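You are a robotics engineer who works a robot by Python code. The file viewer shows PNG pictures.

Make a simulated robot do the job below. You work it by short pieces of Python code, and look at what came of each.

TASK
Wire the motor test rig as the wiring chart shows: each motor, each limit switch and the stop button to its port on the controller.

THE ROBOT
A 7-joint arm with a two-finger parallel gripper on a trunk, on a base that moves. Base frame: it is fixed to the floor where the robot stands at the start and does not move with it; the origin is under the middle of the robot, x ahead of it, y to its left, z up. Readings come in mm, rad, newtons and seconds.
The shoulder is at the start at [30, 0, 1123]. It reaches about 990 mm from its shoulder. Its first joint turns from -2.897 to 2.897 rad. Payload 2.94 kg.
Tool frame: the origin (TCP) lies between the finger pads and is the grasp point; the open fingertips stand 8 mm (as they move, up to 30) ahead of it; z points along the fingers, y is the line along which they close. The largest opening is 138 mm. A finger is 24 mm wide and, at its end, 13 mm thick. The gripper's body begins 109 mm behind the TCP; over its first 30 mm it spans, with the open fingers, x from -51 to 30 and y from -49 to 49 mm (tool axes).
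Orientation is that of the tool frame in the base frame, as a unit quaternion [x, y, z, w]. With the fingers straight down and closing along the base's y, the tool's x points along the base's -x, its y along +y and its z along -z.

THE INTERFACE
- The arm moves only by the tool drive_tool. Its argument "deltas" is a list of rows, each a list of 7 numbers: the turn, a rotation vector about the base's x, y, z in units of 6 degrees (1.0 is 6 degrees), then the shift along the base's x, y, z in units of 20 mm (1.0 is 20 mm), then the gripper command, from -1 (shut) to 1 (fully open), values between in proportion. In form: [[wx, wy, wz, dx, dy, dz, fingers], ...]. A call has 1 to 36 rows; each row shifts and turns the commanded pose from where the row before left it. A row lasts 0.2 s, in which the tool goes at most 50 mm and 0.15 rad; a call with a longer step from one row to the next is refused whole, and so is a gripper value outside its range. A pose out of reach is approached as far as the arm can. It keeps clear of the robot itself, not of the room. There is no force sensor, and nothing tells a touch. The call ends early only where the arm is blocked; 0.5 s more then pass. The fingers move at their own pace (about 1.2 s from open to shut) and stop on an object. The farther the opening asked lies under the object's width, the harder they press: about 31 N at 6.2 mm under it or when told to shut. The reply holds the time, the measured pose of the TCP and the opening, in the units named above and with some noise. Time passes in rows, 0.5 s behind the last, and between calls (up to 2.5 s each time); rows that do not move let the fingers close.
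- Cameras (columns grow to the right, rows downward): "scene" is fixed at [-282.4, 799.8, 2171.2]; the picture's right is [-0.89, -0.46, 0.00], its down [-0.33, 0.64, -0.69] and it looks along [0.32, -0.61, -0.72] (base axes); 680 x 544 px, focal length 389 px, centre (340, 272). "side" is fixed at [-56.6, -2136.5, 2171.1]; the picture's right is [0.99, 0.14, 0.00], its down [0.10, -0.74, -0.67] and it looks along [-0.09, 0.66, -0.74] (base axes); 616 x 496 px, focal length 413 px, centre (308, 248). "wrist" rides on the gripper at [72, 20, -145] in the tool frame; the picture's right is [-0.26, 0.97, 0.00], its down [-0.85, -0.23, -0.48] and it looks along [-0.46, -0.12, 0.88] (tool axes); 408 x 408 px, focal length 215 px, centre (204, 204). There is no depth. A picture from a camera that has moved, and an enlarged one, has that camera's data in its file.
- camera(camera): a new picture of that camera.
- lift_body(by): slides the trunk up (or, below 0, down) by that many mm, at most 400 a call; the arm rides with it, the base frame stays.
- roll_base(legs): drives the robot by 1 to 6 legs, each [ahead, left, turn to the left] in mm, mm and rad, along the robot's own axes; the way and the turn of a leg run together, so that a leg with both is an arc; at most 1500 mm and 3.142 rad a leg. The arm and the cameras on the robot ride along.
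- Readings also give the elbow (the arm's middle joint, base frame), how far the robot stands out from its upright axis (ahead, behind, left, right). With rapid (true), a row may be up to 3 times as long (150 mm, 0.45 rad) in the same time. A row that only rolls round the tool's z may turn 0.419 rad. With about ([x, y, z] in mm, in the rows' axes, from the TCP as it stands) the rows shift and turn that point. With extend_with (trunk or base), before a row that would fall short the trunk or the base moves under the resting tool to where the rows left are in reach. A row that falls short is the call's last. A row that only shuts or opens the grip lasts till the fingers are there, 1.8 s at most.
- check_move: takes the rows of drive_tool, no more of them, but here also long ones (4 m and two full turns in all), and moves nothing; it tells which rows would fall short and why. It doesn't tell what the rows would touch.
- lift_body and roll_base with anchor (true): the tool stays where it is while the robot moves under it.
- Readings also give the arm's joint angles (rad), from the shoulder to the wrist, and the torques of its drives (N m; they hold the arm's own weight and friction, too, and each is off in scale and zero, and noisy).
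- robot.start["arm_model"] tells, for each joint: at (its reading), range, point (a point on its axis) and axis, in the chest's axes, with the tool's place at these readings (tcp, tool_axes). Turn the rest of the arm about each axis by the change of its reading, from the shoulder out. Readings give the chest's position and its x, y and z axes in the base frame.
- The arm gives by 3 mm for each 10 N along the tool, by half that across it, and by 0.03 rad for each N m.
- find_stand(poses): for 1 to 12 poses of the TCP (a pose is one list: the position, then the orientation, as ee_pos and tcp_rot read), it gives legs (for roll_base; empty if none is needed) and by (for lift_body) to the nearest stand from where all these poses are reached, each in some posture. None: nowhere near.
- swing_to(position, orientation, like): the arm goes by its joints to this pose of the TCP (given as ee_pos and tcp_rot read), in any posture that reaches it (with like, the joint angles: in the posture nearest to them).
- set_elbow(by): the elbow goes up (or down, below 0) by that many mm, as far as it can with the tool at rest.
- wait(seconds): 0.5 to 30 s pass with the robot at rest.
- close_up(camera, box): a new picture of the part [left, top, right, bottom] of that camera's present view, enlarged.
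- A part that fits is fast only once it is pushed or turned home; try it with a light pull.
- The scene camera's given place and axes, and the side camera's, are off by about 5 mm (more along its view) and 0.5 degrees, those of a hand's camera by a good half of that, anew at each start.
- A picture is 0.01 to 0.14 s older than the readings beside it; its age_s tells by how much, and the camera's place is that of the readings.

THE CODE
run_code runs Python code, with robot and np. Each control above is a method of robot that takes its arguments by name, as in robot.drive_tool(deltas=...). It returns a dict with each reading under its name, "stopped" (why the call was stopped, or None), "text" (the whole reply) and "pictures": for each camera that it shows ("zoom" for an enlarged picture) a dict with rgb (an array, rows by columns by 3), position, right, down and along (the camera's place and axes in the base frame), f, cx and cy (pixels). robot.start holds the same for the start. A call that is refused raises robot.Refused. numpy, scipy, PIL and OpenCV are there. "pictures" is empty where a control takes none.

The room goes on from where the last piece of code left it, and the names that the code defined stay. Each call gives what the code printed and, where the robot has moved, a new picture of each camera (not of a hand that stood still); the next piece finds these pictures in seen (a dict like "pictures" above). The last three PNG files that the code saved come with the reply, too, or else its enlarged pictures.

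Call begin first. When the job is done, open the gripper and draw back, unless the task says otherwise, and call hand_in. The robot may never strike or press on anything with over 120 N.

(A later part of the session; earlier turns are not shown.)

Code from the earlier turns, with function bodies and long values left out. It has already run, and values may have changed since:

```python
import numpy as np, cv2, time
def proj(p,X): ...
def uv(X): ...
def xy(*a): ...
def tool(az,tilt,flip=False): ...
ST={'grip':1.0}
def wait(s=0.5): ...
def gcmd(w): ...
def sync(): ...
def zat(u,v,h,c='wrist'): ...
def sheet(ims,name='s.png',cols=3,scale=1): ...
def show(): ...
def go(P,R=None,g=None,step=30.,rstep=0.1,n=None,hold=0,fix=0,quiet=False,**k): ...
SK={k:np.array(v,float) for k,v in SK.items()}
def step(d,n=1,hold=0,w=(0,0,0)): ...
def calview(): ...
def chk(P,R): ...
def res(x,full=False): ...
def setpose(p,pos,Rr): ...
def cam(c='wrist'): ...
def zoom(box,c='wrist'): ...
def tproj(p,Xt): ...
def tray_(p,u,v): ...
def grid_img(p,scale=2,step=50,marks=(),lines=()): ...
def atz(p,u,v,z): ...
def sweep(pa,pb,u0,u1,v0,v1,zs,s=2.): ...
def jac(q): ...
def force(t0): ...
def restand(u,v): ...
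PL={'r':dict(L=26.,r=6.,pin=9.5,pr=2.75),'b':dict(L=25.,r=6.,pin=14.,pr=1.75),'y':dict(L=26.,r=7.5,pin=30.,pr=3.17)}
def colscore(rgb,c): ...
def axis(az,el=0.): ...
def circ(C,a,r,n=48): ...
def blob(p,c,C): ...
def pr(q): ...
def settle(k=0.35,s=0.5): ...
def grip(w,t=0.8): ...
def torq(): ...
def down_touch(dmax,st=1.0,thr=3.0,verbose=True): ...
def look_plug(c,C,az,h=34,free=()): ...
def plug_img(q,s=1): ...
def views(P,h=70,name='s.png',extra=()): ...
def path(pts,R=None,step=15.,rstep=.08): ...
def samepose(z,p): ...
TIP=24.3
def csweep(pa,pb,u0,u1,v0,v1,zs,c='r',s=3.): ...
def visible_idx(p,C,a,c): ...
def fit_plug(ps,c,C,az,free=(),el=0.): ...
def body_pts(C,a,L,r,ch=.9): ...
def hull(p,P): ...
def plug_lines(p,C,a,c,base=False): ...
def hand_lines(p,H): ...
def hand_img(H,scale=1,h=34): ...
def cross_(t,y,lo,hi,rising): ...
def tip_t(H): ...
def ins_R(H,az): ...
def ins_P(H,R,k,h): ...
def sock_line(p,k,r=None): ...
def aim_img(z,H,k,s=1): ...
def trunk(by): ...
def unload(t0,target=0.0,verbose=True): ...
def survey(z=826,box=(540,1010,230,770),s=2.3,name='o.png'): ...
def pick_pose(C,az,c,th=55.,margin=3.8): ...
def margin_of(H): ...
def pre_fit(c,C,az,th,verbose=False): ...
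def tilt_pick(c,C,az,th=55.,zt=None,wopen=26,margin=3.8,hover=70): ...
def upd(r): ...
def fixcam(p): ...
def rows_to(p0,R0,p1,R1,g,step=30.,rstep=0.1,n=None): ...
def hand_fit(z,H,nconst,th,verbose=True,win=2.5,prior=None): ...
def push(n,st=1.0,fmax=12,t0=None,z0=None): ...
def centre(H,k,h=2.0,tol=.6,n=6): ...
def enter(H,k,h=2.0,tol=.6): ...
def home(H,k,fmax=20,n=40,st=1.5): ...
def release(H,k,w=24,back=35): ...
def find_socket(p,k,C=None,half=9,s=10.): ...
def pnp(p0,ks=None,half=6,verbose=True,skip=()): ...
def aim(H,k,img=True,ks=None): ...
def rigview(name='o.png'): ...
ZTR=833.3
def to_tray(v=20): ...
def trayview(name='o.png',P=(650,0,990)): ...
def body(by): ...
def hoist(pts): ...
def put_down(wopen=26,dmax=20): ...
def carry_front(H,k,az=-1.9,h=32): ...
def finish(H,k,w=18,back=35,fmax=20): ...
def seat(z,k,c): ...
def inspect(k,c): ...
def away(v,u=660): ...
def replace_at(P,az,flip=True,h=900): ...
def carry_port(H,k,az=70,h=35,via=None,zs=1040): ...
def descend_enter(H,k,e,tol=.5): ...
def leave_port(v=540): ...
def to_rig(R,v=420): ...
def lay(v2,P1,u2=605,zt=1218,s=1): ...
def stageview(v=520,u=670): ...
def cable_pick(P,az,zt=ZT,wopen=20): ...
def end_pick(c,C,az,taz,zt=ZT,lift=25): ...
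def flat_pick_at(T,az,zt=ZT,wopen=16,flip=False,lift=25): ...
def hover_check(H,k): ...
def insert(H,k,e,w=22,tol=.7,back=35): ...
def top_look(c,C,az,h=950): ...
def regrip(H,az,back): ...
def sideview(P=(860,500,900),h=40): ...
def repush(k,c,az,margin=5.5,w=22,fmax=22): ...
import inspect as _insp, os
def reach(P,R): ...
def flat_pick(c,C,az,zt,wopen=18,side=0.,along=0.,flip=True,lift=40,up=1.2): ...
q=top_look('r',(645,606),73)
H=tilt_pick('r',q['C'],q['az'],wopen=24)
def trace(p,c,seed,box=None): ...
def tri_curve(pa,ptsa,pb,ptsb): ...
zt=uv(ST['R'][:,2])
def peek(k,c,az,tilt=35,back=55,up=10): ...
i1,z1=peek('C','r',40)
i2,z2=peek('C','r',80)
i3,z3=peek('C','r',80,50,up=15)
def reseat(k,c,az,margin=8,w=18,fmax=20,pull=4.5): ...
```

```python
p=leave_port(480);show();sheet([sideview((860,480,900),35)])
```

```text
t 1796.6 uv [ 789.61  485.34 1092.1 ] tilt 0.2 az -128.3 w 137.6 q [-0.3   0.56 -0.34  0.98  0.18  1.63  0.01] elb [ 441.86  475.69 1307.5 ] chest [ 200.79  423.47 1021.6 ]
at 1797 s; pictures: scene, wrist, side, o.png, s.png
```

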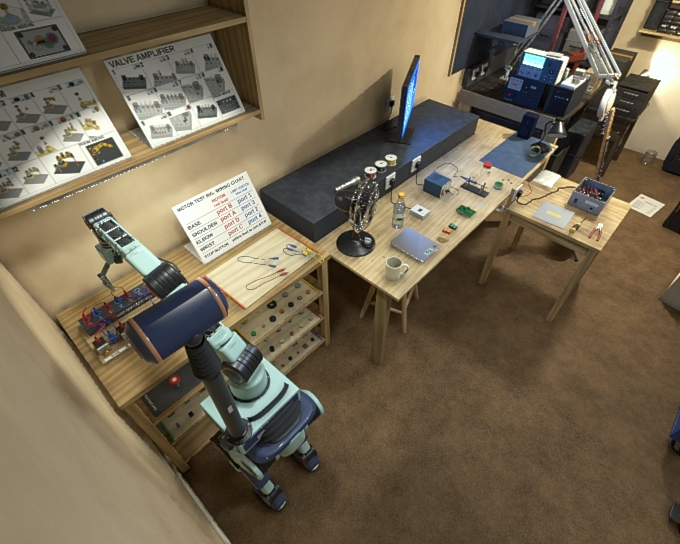

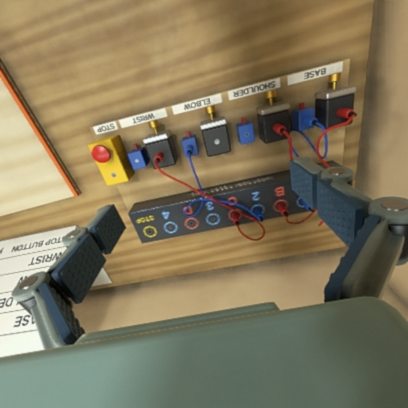

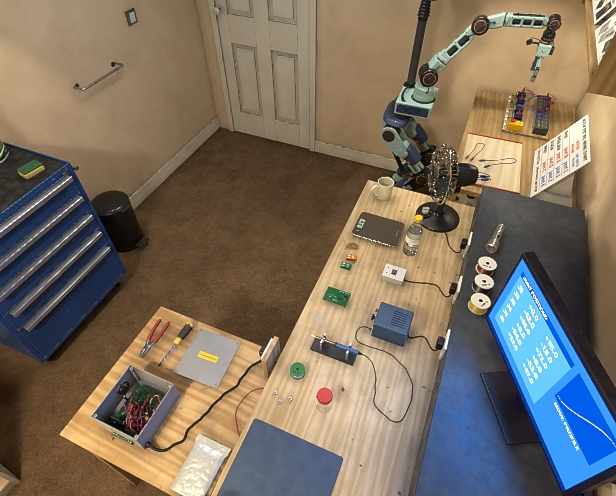

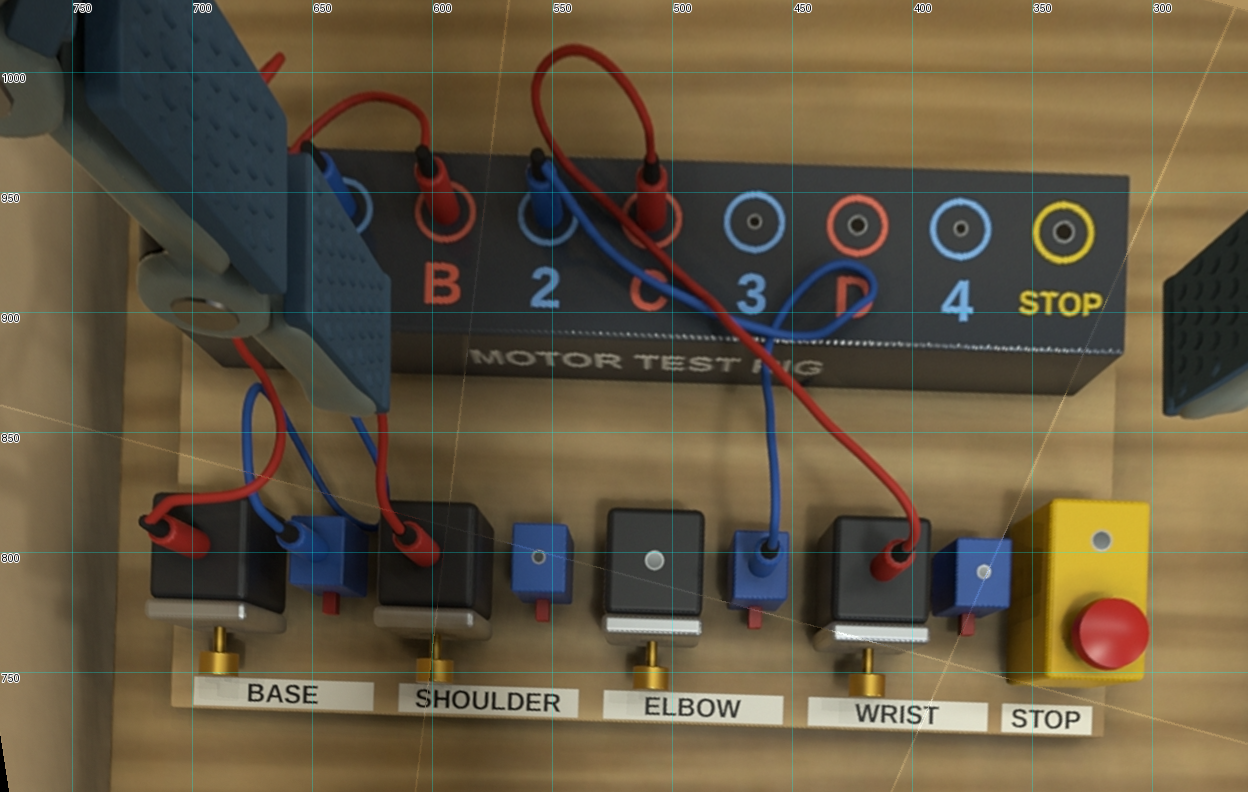

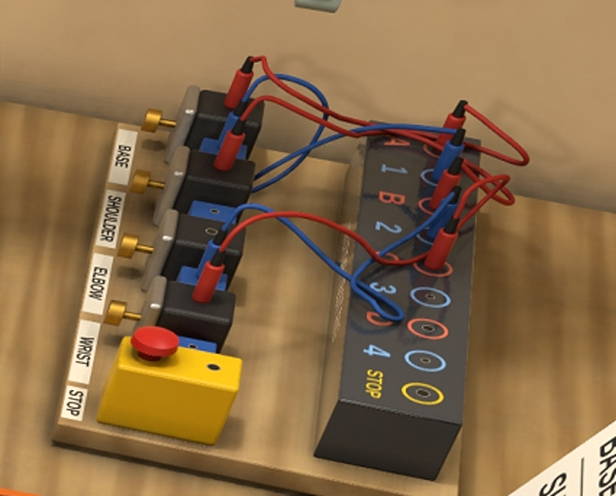

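```python
print(uv(ST['pc']),uv(ST['p']))
wait(1.0);print(uv(ST['p']));step((0,0,0),hold=1);wait(.6);print(uv(ST['p']));sync()
to_tray(20); p=trayview(P=(690,-60,990)); show()
```

```text
[ 789.86  481.87 1103.74] [ 789.61  485.34 1092.1 ]
[ 789.61  485.34 1092.1 ]
[ 789.61  485.34 1092.1 ]
stand drift [0. 0. 0.]
t 1806.5 uv [ 638.73   16.79 1059.1 ] tilt 0.4 az 115.1 w 137.6 q [-0.35  0.08 -0.37  1.72  0.04  1.34 -0.03] elb [ 291.09   24.63 1377.2 ] chest [ 199.42   15.38 1021.3 ]
t 1809.2 uv [688.32 -56.58 990.3 ] tilt 0.1 az -173.2 w 137.6 q [-0.19  0.29 -0.42  1.68  0.13  1.2  -0.27] elb [ 360.95   25.36 1359.3 ] chest [ 199.42   15.38 1021.3 ]
at 1809 s; pictures: scene, wrist, side, o.png
```

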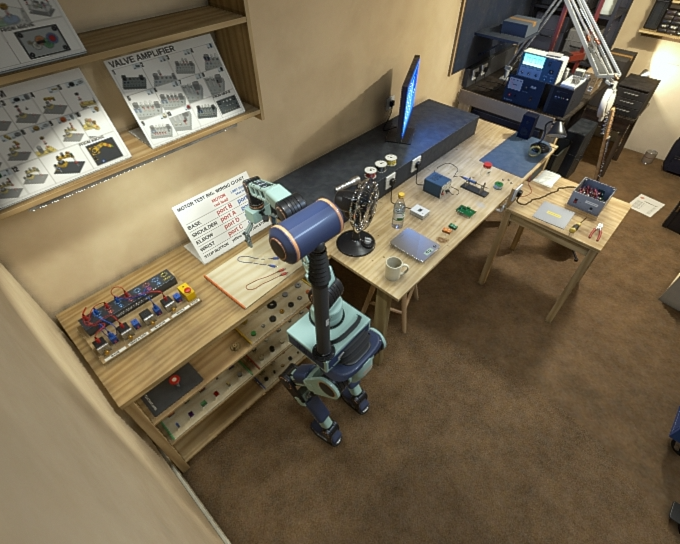

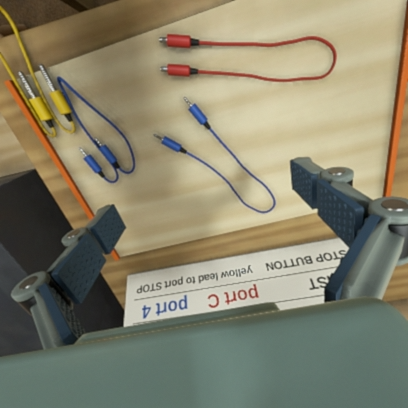

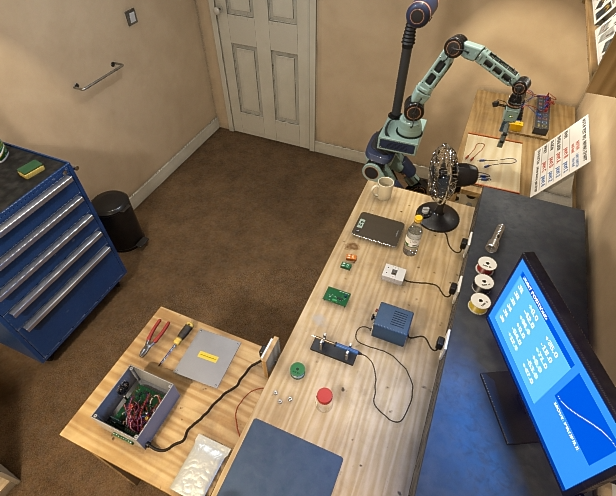

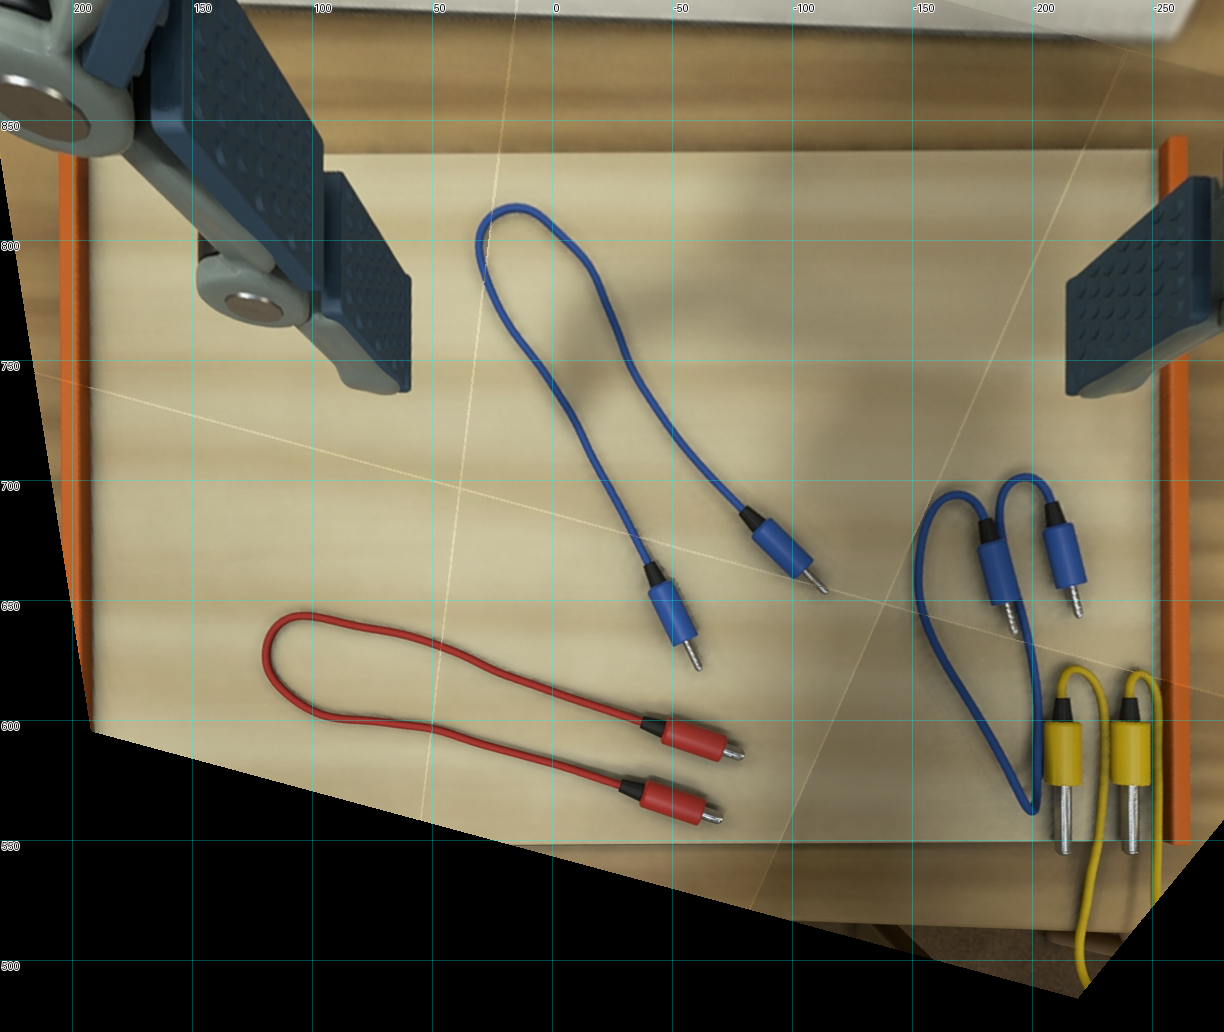

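```python
def away(v,u=660):
    wait(.5);sync();zt=uv(ST['R'][:,2]);step(-zt*45+[0,0,25],n=5);go((u,v,1040),tool(0,0),step=20,quiet=True);grip(138,.5);settle();return survey()
def leave_port(v=540):
    wait(.5);sync();zt=uv(ST['R'][:,2]);step(-zt*40+[0,0,40],n=5);go((790,v,1110),tool(0,0),step=20,quiet=True);grip(138,.5);settle();return rigview()
ok=flat_pick('b',(672,-96),-135,ZTR,wopen=20,side=0,flip=True);print(ok);os.replace('s.png','s0.png')
if ok: hoist([(680,-80,960),(690,-50,1170)])
```

```text
{'u': 671.32, 'v': -96.48, 'z': 839.3, 'az': -134.91, 'el': 0.0, 'L': 26.0, 'r': 5.8, 'rms': 0.65}
 touch True z 857.9 -> 857.9 (plan 857.6) [ 1.77 -0.78 -5.46]
 width 11.6 11.6
True
t 1837.7 uv [ 688.82  -50.49 1289.3 ] tilt 0.1 az 119.3 w 11.6 q [-0.08  0.27 -0.3   1.11  0.08  1.77 -0.99] elb [ 357.38   16.69 1459.9 ] chest [ 198.84   15.65 1123.  ]
at 1838 s; pictures: scene, wrist, side, s0.png, s.png
```

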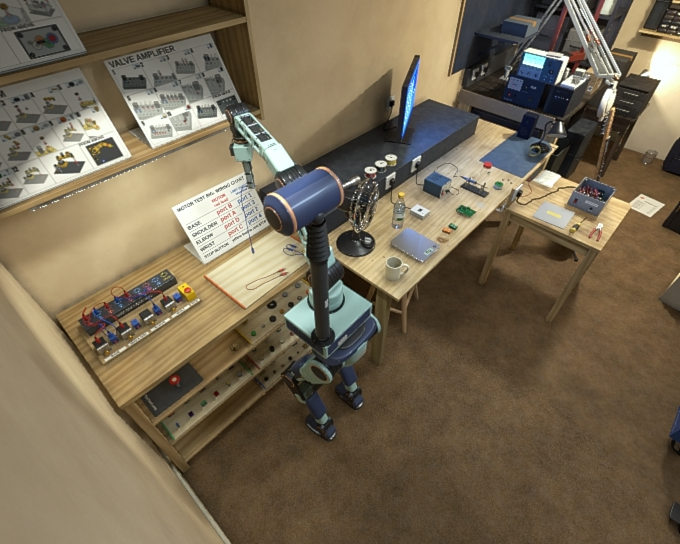

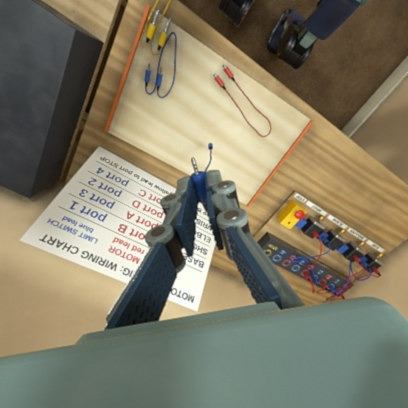

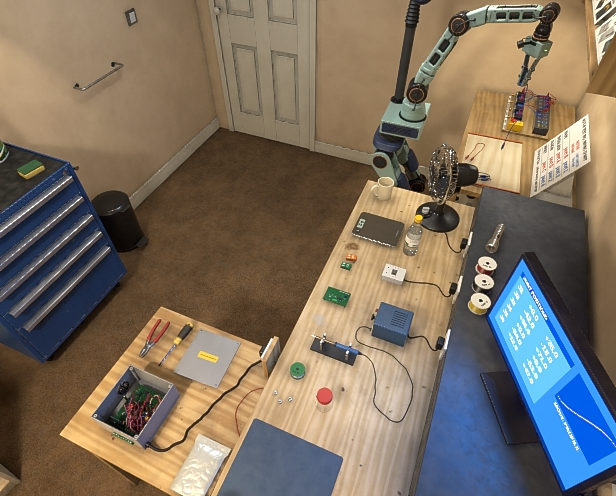

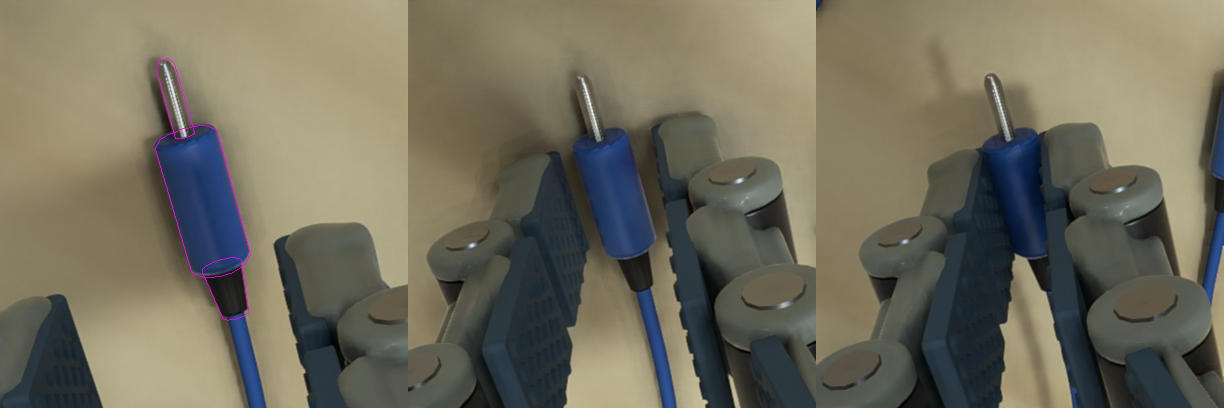

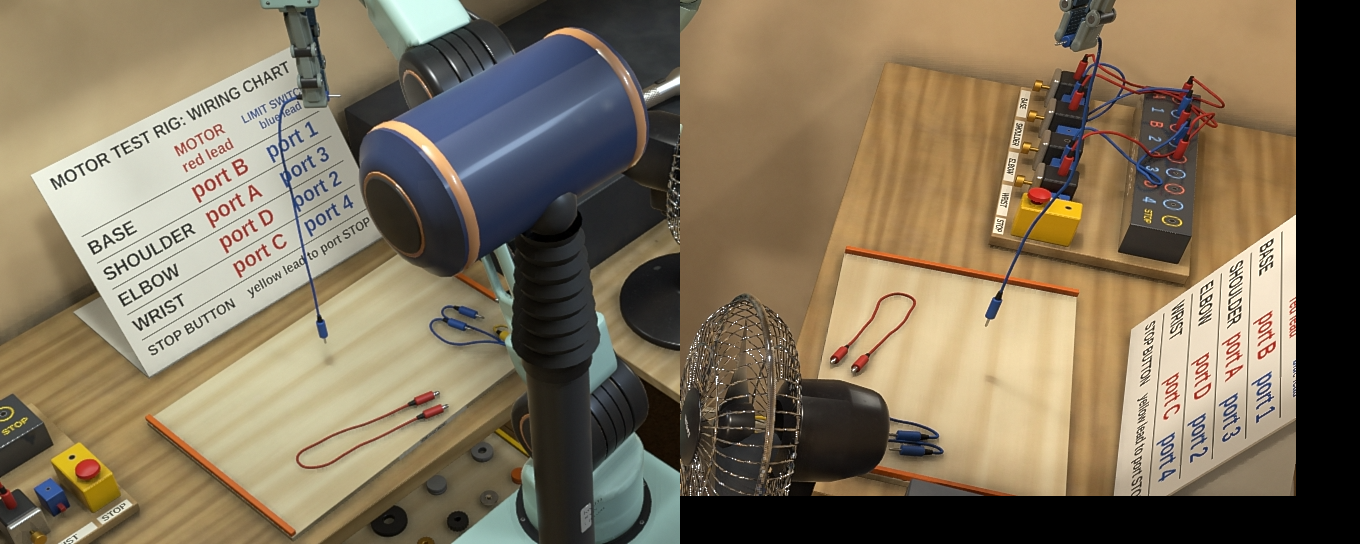

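```python
to_rig(tool(-90,0));lay(420,(630,690),u2=620);p=stageview()
```

```text
stand drift [0. 0. 0.]
t 1851.5 uv [ 613.93  429.79 1290.2 ] tilt 0.3 az -64.5 w 11.6 q [-0.36  0.02 -0.37  1.42  0.01  1.7   1.56] elb [ 269.26  428.29 1484.1 ] chest [ 199.52  425.33 1123.4 ]
 down True [629.4  687.93 849.2 ]
at 1890 s; pictures: scene, wrist, side, o.png
```

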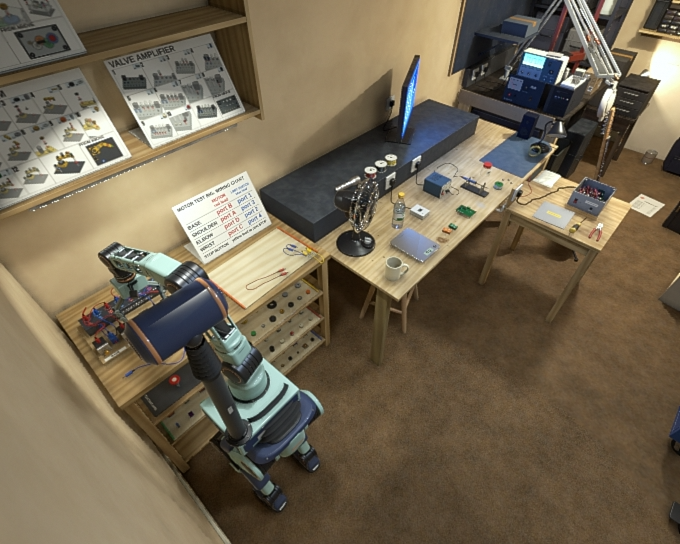

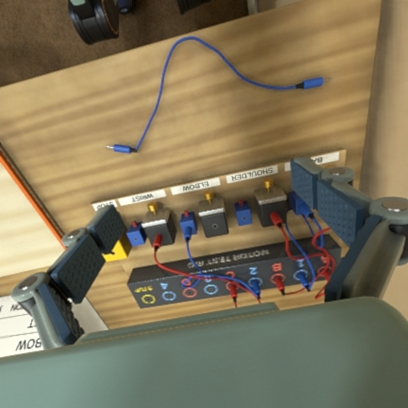

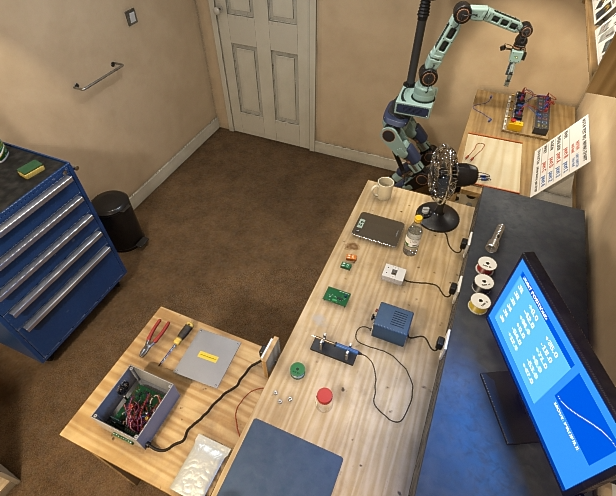

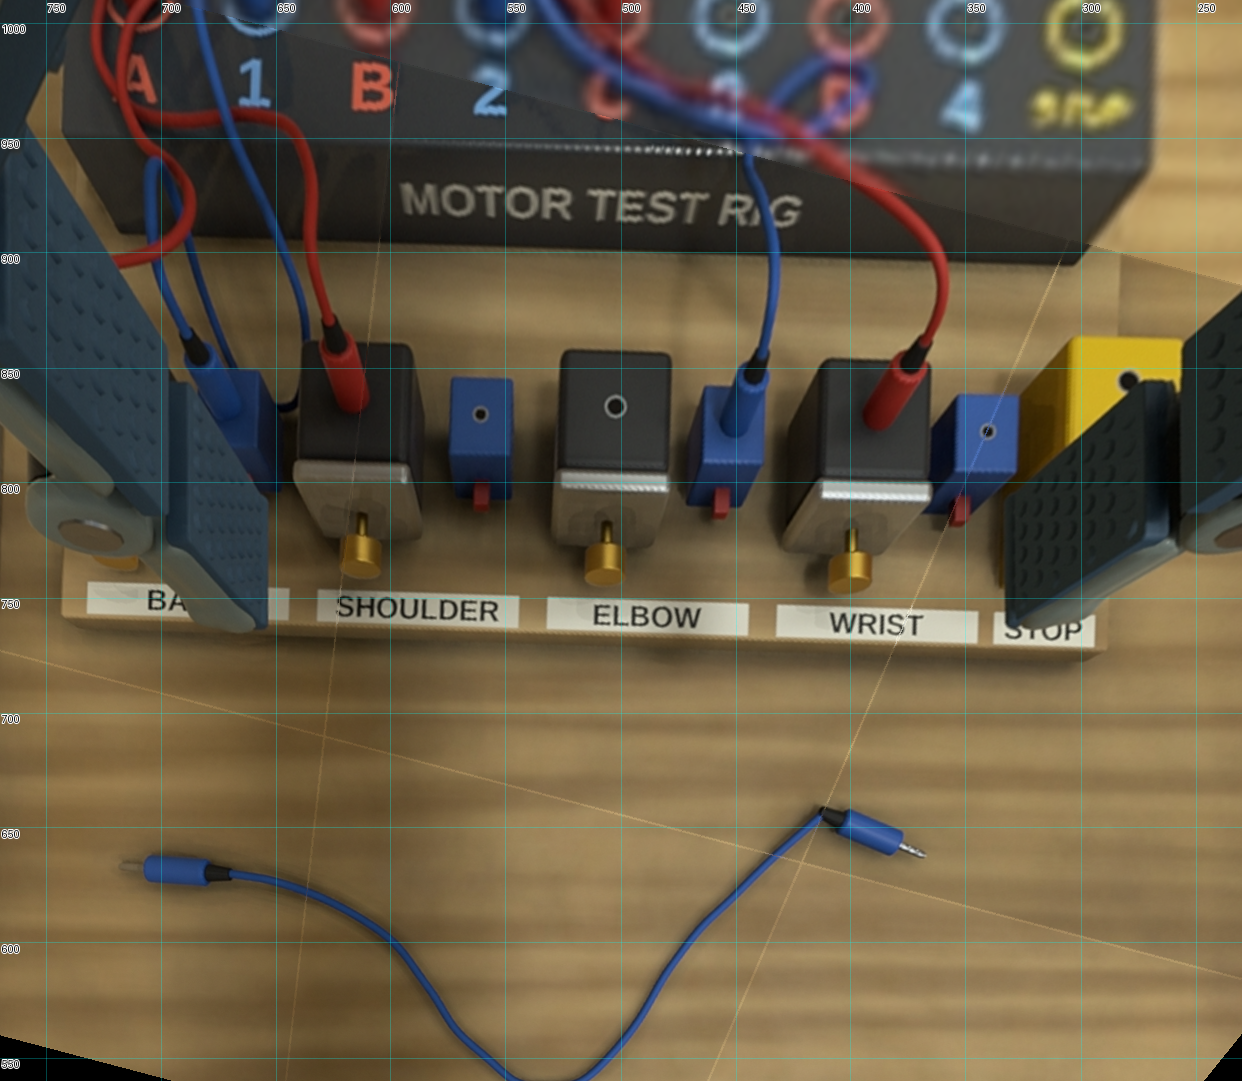

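```python
go((640,650,1010),tool(-60,0),g=gcmd(60),quiet=True)
q=top_look('b',(631,692),85)
H=tilt_pick('b',q['C'],q['az'],wopen=24);show();os.replace('s.png','s0.png')
if H and margin_of(H)>2: e=carry_front(H,'lS')
```

```text
{'u': 630.55, 'v': 689.61, 'z': 829.2, 'az': 83.94, 'el': 0.0, 'L': 26.0, 'r': 5.8, 'rms': 6.12}
Traceback (most recent call last):
  File "code141", line 2, in <module>
    q=top_look('b',(631,692),85)
  File "code95", line 5, in top_look
    if q['rms']>.9: sheet([plug_img(q)]);raise Exception('poor fit')
                                         ^^^^^^^^^^^^^^^^^^^^^^^^^^^
Exception: poor fit
at 1896 s; pictures: scene, wrist, side, s.png
```

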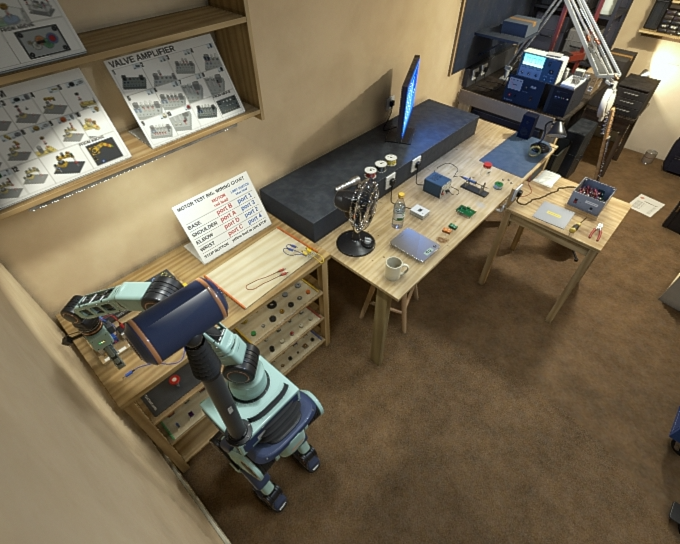

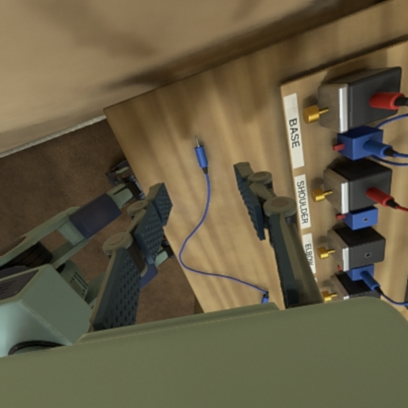

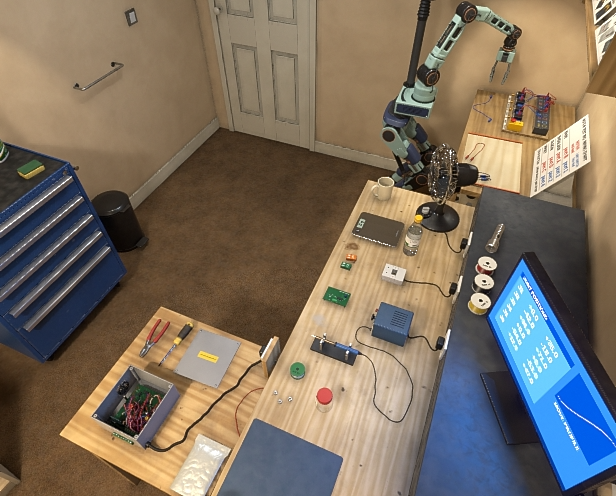

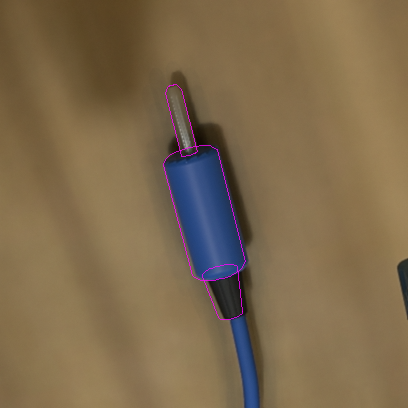

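```python
z=zat(*proj(cam(),xy(631,690,829)),34);m=colscore(z['rgb'],'b');b=blob(z,'b',np.array([631,690,829.]))
im=z['rgb'].copy();im[(b[0][:,1]).astype(int),(b[0][:,0]).astype(int)]=(255,0,0)
sheet([z,np.repeat((m*255).astype(np.uint8)[...,None],3,2),im]);print(z['rgb'][215,185:235:4]);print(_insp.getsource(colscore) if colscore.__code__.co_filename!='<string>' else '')
```

```text
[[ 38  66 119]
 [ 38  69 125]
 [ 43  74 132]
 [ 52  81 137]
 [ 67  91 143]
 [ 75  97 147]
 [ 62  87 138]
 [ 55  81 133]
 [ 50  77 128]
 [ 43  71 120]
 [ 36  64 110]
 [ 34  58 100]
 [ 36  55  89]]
at 1896 s; pictures: s.png
```

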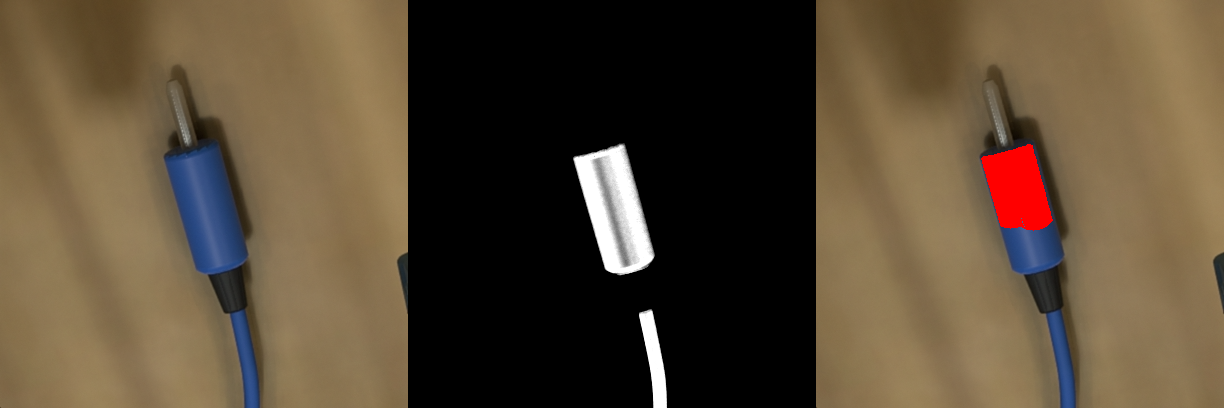

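```python
def blob(p,c,C):
    sc_=colscore(p['rgb'],c);ppm=p['f']/((xy(C)-p['position'])@p['along'])
    m=(cv2.resize(sc_,None,fx=2,fy=2,interpolation=cv2.INTER_LINEAR)>.5).astype(np.uint8)
    E=lambda mm:cv2.getStructuringElement(cv2.MORPH_ELLIPSE,(int(ppm*2*mm)|1,)*2)
    m=cv2.morphologyEx(m,cv2.MORPH_CLOSE,E(1.6))
    o=cv2.morphologyEx(m,cv2.MORPH_OPEN,E(6.5))
    n,lab,st,cen=cv2.connectedComponentsWithStats(o)
    if n<2: return None
    t=proj(p,xy(C))*2;i=1+np.argmin(np.linalg.norm(cen[1:]-t,axis=1))
    g=cv2.dilate((lab==i).astype(np.uint8),E(3.2))&m
    yy,xx=np.nonzero(g);return np.stack([xx+.5,yy+.5],1)/2,ppm
q=look_plug('b',[631,690,829.2],84);pr(q)
assert q['rms']<.9
H=tilt_pick('b',q['C'],q['az'],wopen=24);show();os.replace('s.png','s0.png')
if H and margin_of(H)>2: e=carry_front(H,'lS')
```

```text
{'u': 630.78, 'v': 689.1, 'z': 829.2, 'az': 85.35, 'el': 0.0, 'L': 26.0, 'r': 5.8, 'rms': 0.42}
 hover: daz 2.1 shift [-0.43  1.2  -0.01] rms 0.92
 down: hit True z 847.2 (plan 847.2) along -0.4 side -0.9 pitch -2.1
 width 12.1 n by touch -17.7 by pose -18.7
 hand C [-5.64  0.   25.03] pitch -2.0 res [-0.    0.03 -0.04] edge [12.   7.2  2.1] wt [1.   1.   0.54]
 margin 4.0
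t 1909.7 uv [630.07 673.4  878.13] tilt 54.8 az 85.3 w 12.1 q [-0.01  0.47  0.05  2.2   1.36  0.95  0.59] elb [ 422.49  429.6  1328.4 ] chest [ 199.52  424.92 1022.2 ]
t 1921.4 uv [780.68 558.78 949.65] tilt 32.9 az -1.3 w 12.1 q [-0.29  0.26  0.03  1.96 -0.5   0.42  0.77] elb [ 352.4   464.09 1362.  ] chest [ 199.52  424.92 1022.2 ]
 tip-socket [-1.15  1.66 31.52] lean [-0.1  0.3] n 3 rms 0.01
 hand C [-5.68  0.   24.97] pitch -1.5 res [-0.01  0.04 -0.04] edge [4.8 8.8 3.3] wt [1.   1.   0.82]
at 1921 s; pictures: scene, wrist, side, s0.png, s.png
```

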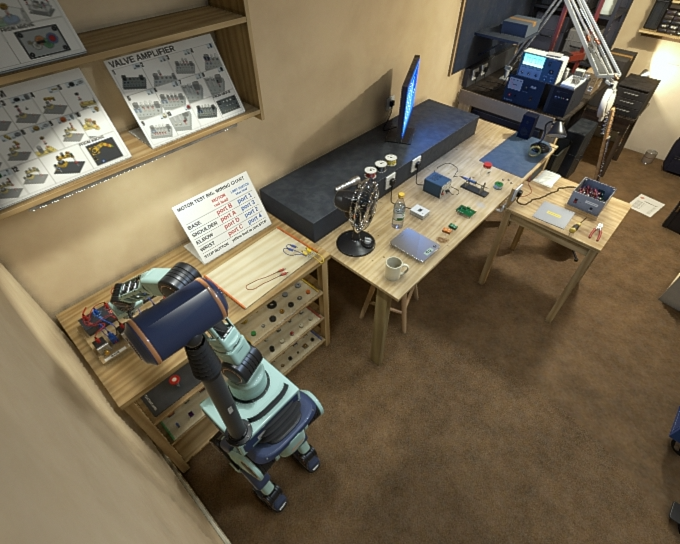

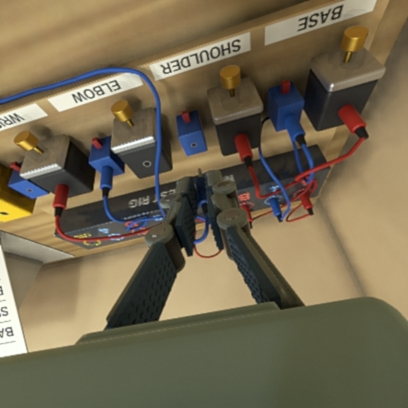

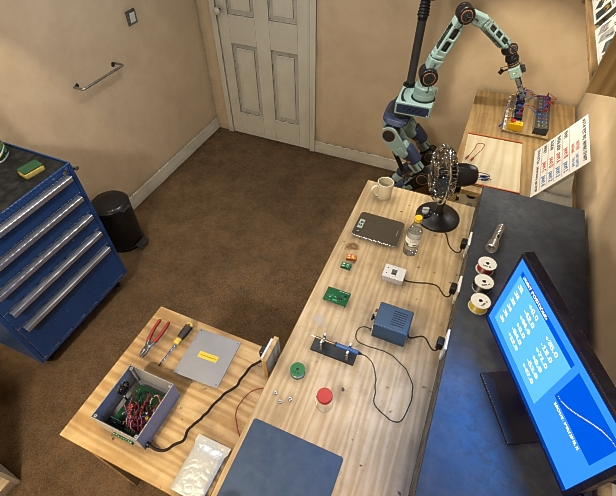

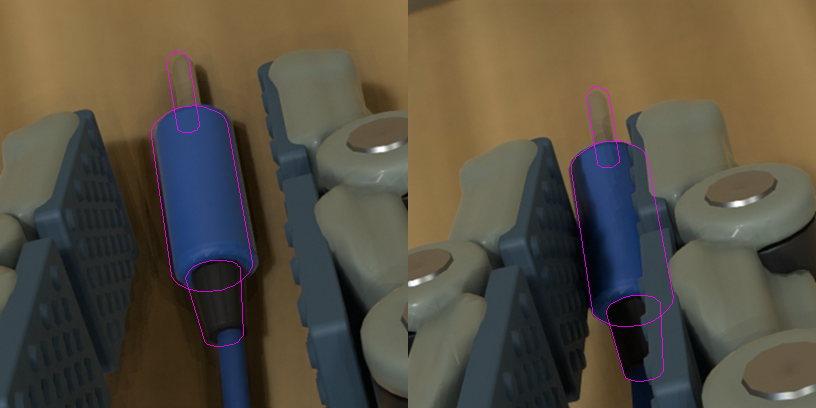

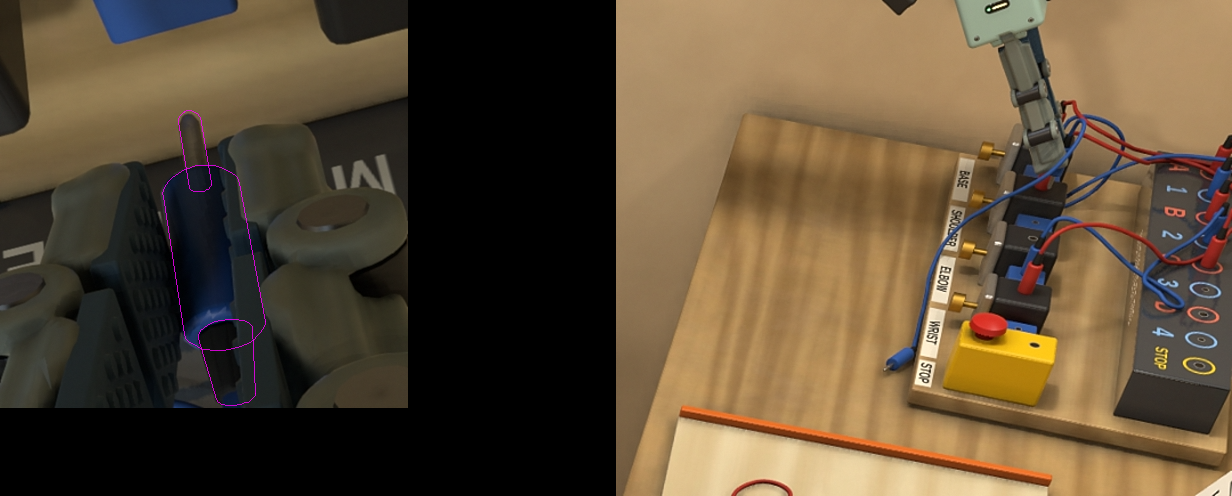

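```python
ok=insert(H,'lS',e,w=18,tol=.6);print(ok)
if ok: p=away(500)
```

```text
tip-socket [-0.65  0.59  3.74] lean [0.  0.3] n 5 rms 0.01
 tip-socket [ 0.03 -0.18  1.68] lean [0.  0.3] n 5 rms 0.01
  down/force 2.7/-0.0 2.1/0.4 4.1/0.4 4.2/2.0 6.1/1.4 7.6/3.2 8.1/3.9 8.3/4.4 F [ 1.25 -2.28 -4.36]
 tip-socket [-0.49  0.12 -4.76] lean [0.2 0.5] n 4 rms 0.01
  down/force 10.9/3.3 11.3/3.7 10.9/4.9 11.4/6.3 10.7/7.5 12.7/9.9 13.9/12.2 16.7/9.1 16.7/9.0 16.8/11.4 16.8/13.8 16.8/15.4 17.0/18.1 17.0/20.1 F [  2.96  -0.98 -20.11]
 tip-socket [  0.28   0.19 -14.22] lean [1.1 0.1] n 3 rms 0.01
  F [ 0.99 -3.05  2.7 ] meas [782.21 557.91 903.54]
 tip-socket [  0.2    0.08 -14.19] lean [-0.3 -0. ] n 3 rms 0.00
 seat gap (edge strength) lS [(0.32, 1.7), (0.41, 9.7)] n 5 rms 0.01
True
at 1960 s; pictures: scene, wrist, side, s.png, o.png
```

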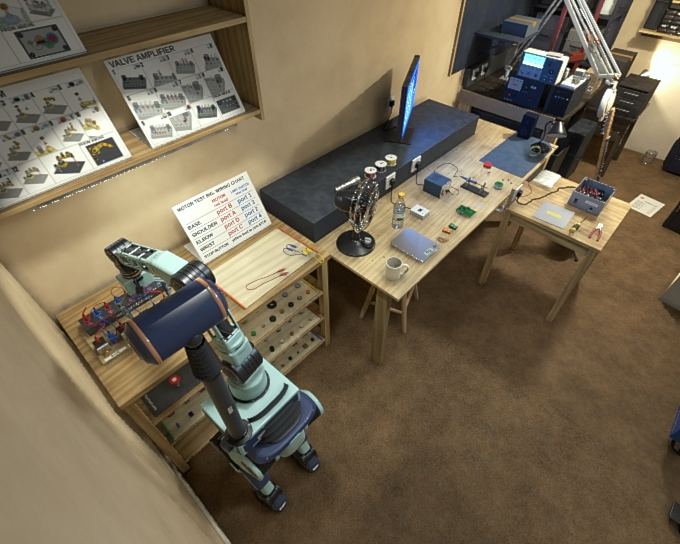

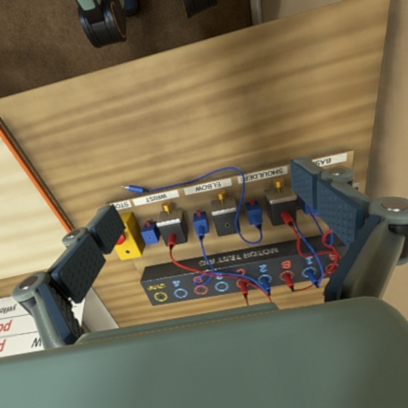

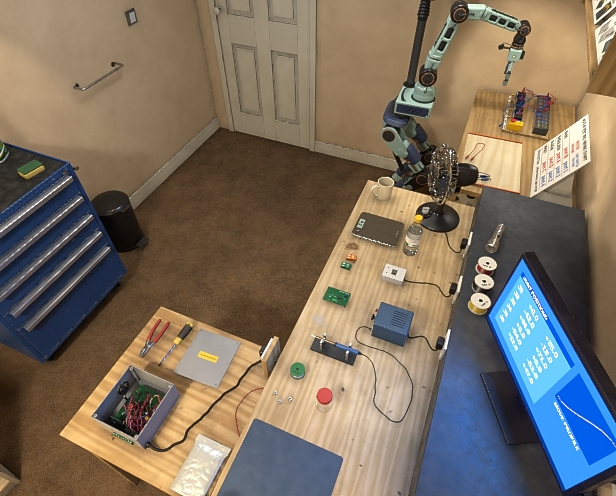

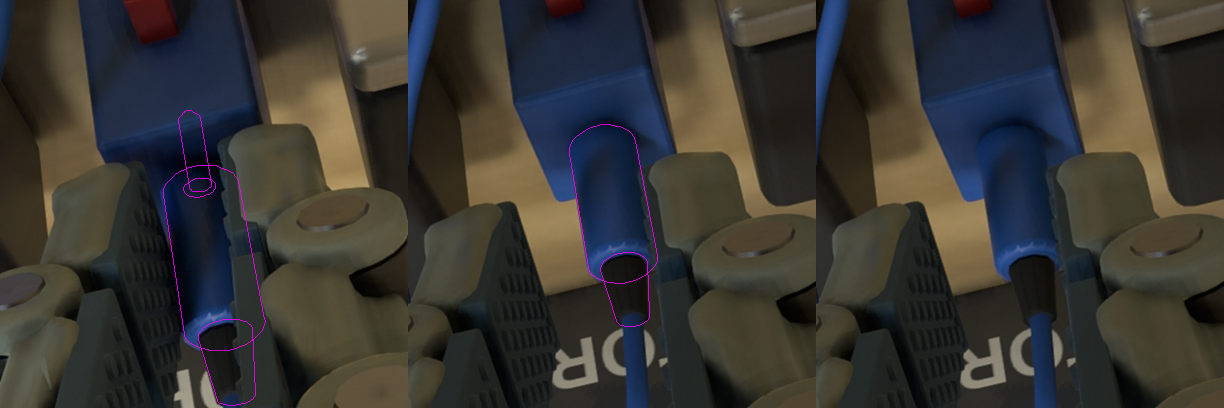

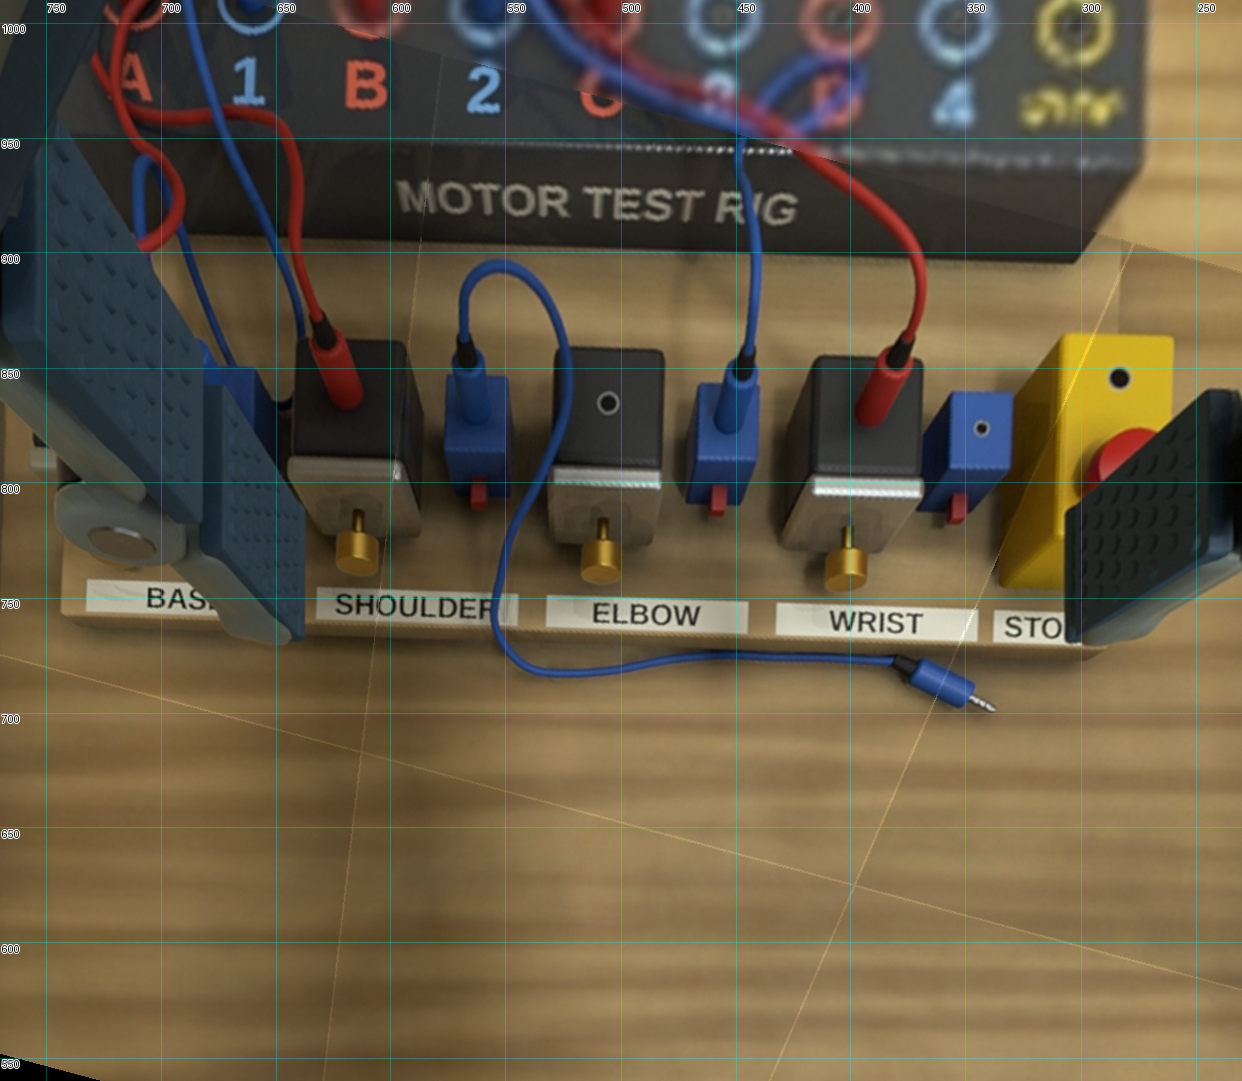

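```python
go((700,380,1000),tool(30,0),g=gcmd(30),quiet=True)
go((706,350,925),tool(-120,0,True),quiet=True);settle(.6,1.)
q=look_plug('b',[712,361,829.2],-120);pr(q);plug_img(q).save('s0.png')
assert q['rms']<.9
T=q['C']+q['a']*27.5;print(T)
w=flat_pick_at(T,q['az'],wopen=12,flip=True,lift=8)
```

```text
{'u': 712.67, 'v': 361.05, 'z': 829.2, 'az': -117.23, 'el': 0.0, 'L': 26.0, 'r': 5.8, 'rms': 0.23}
[700.08 336.6  829.2 ]
 touch True [700.51 335.19 848.4 ] plan 847.5
 width 3.8 3.8
at 1980 s; pictures: scene, wrist, side, s0.png, s.png
```

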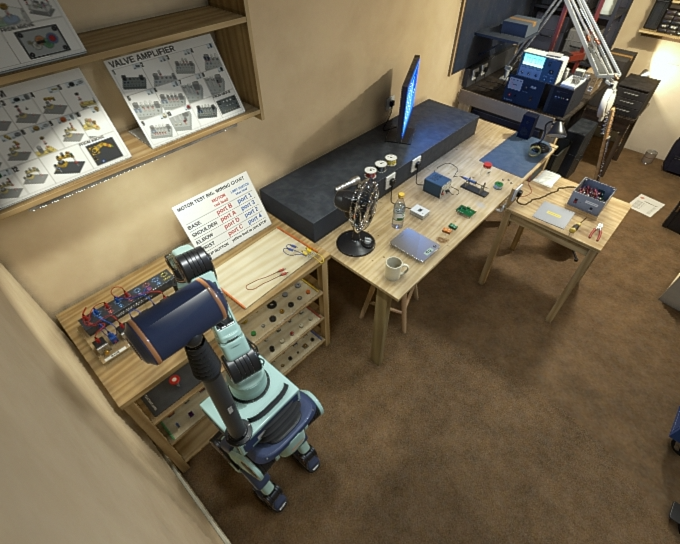

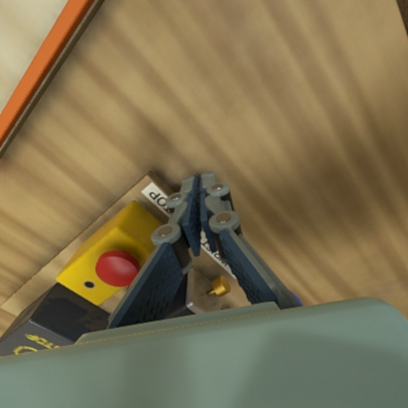

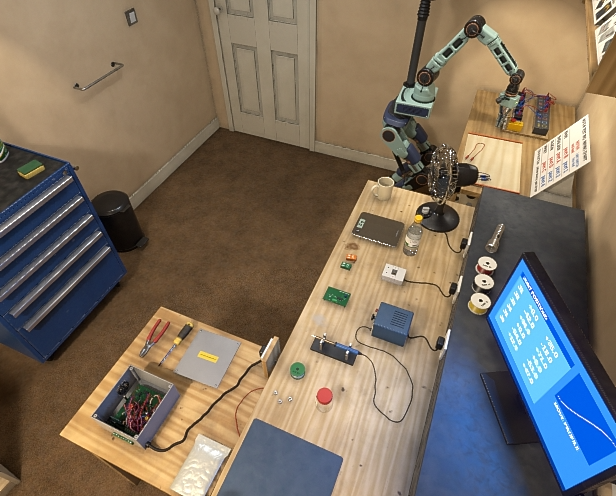

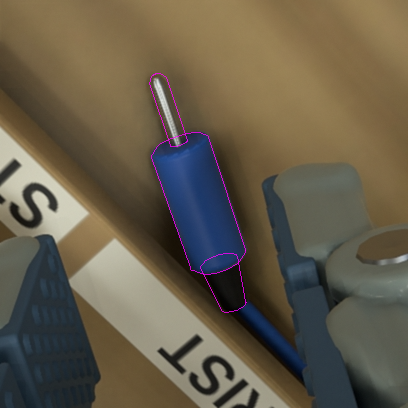

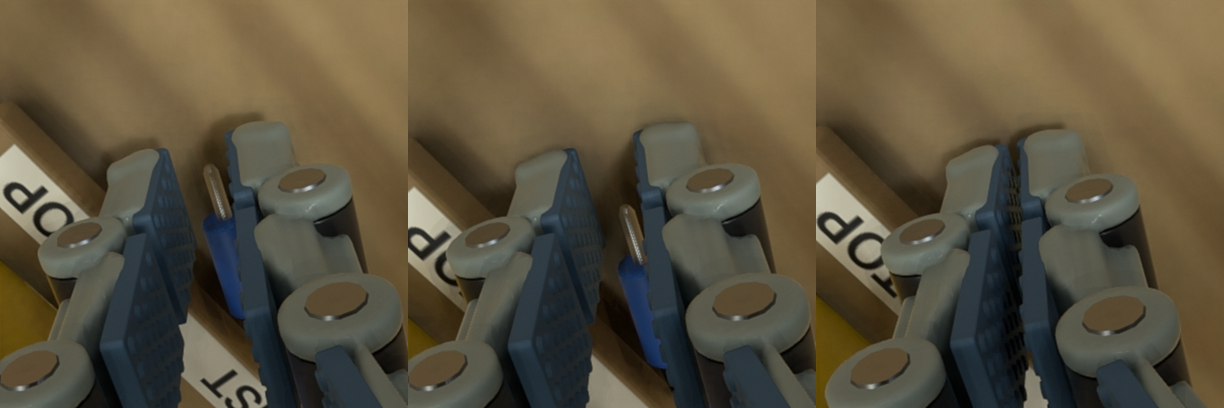

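```python
zc=uv(ST['pc'])[2]
path([(670,345,zc),((632,368,zc),tool(-88,0,True))],step=8);settle();put_down(20);step((0,0,80),n=5);p=stageview(500)
```

```text
down True [633.33 367.4  846.4 ]
at 2004 s; pictures: scene, wrist, side, o.png
```

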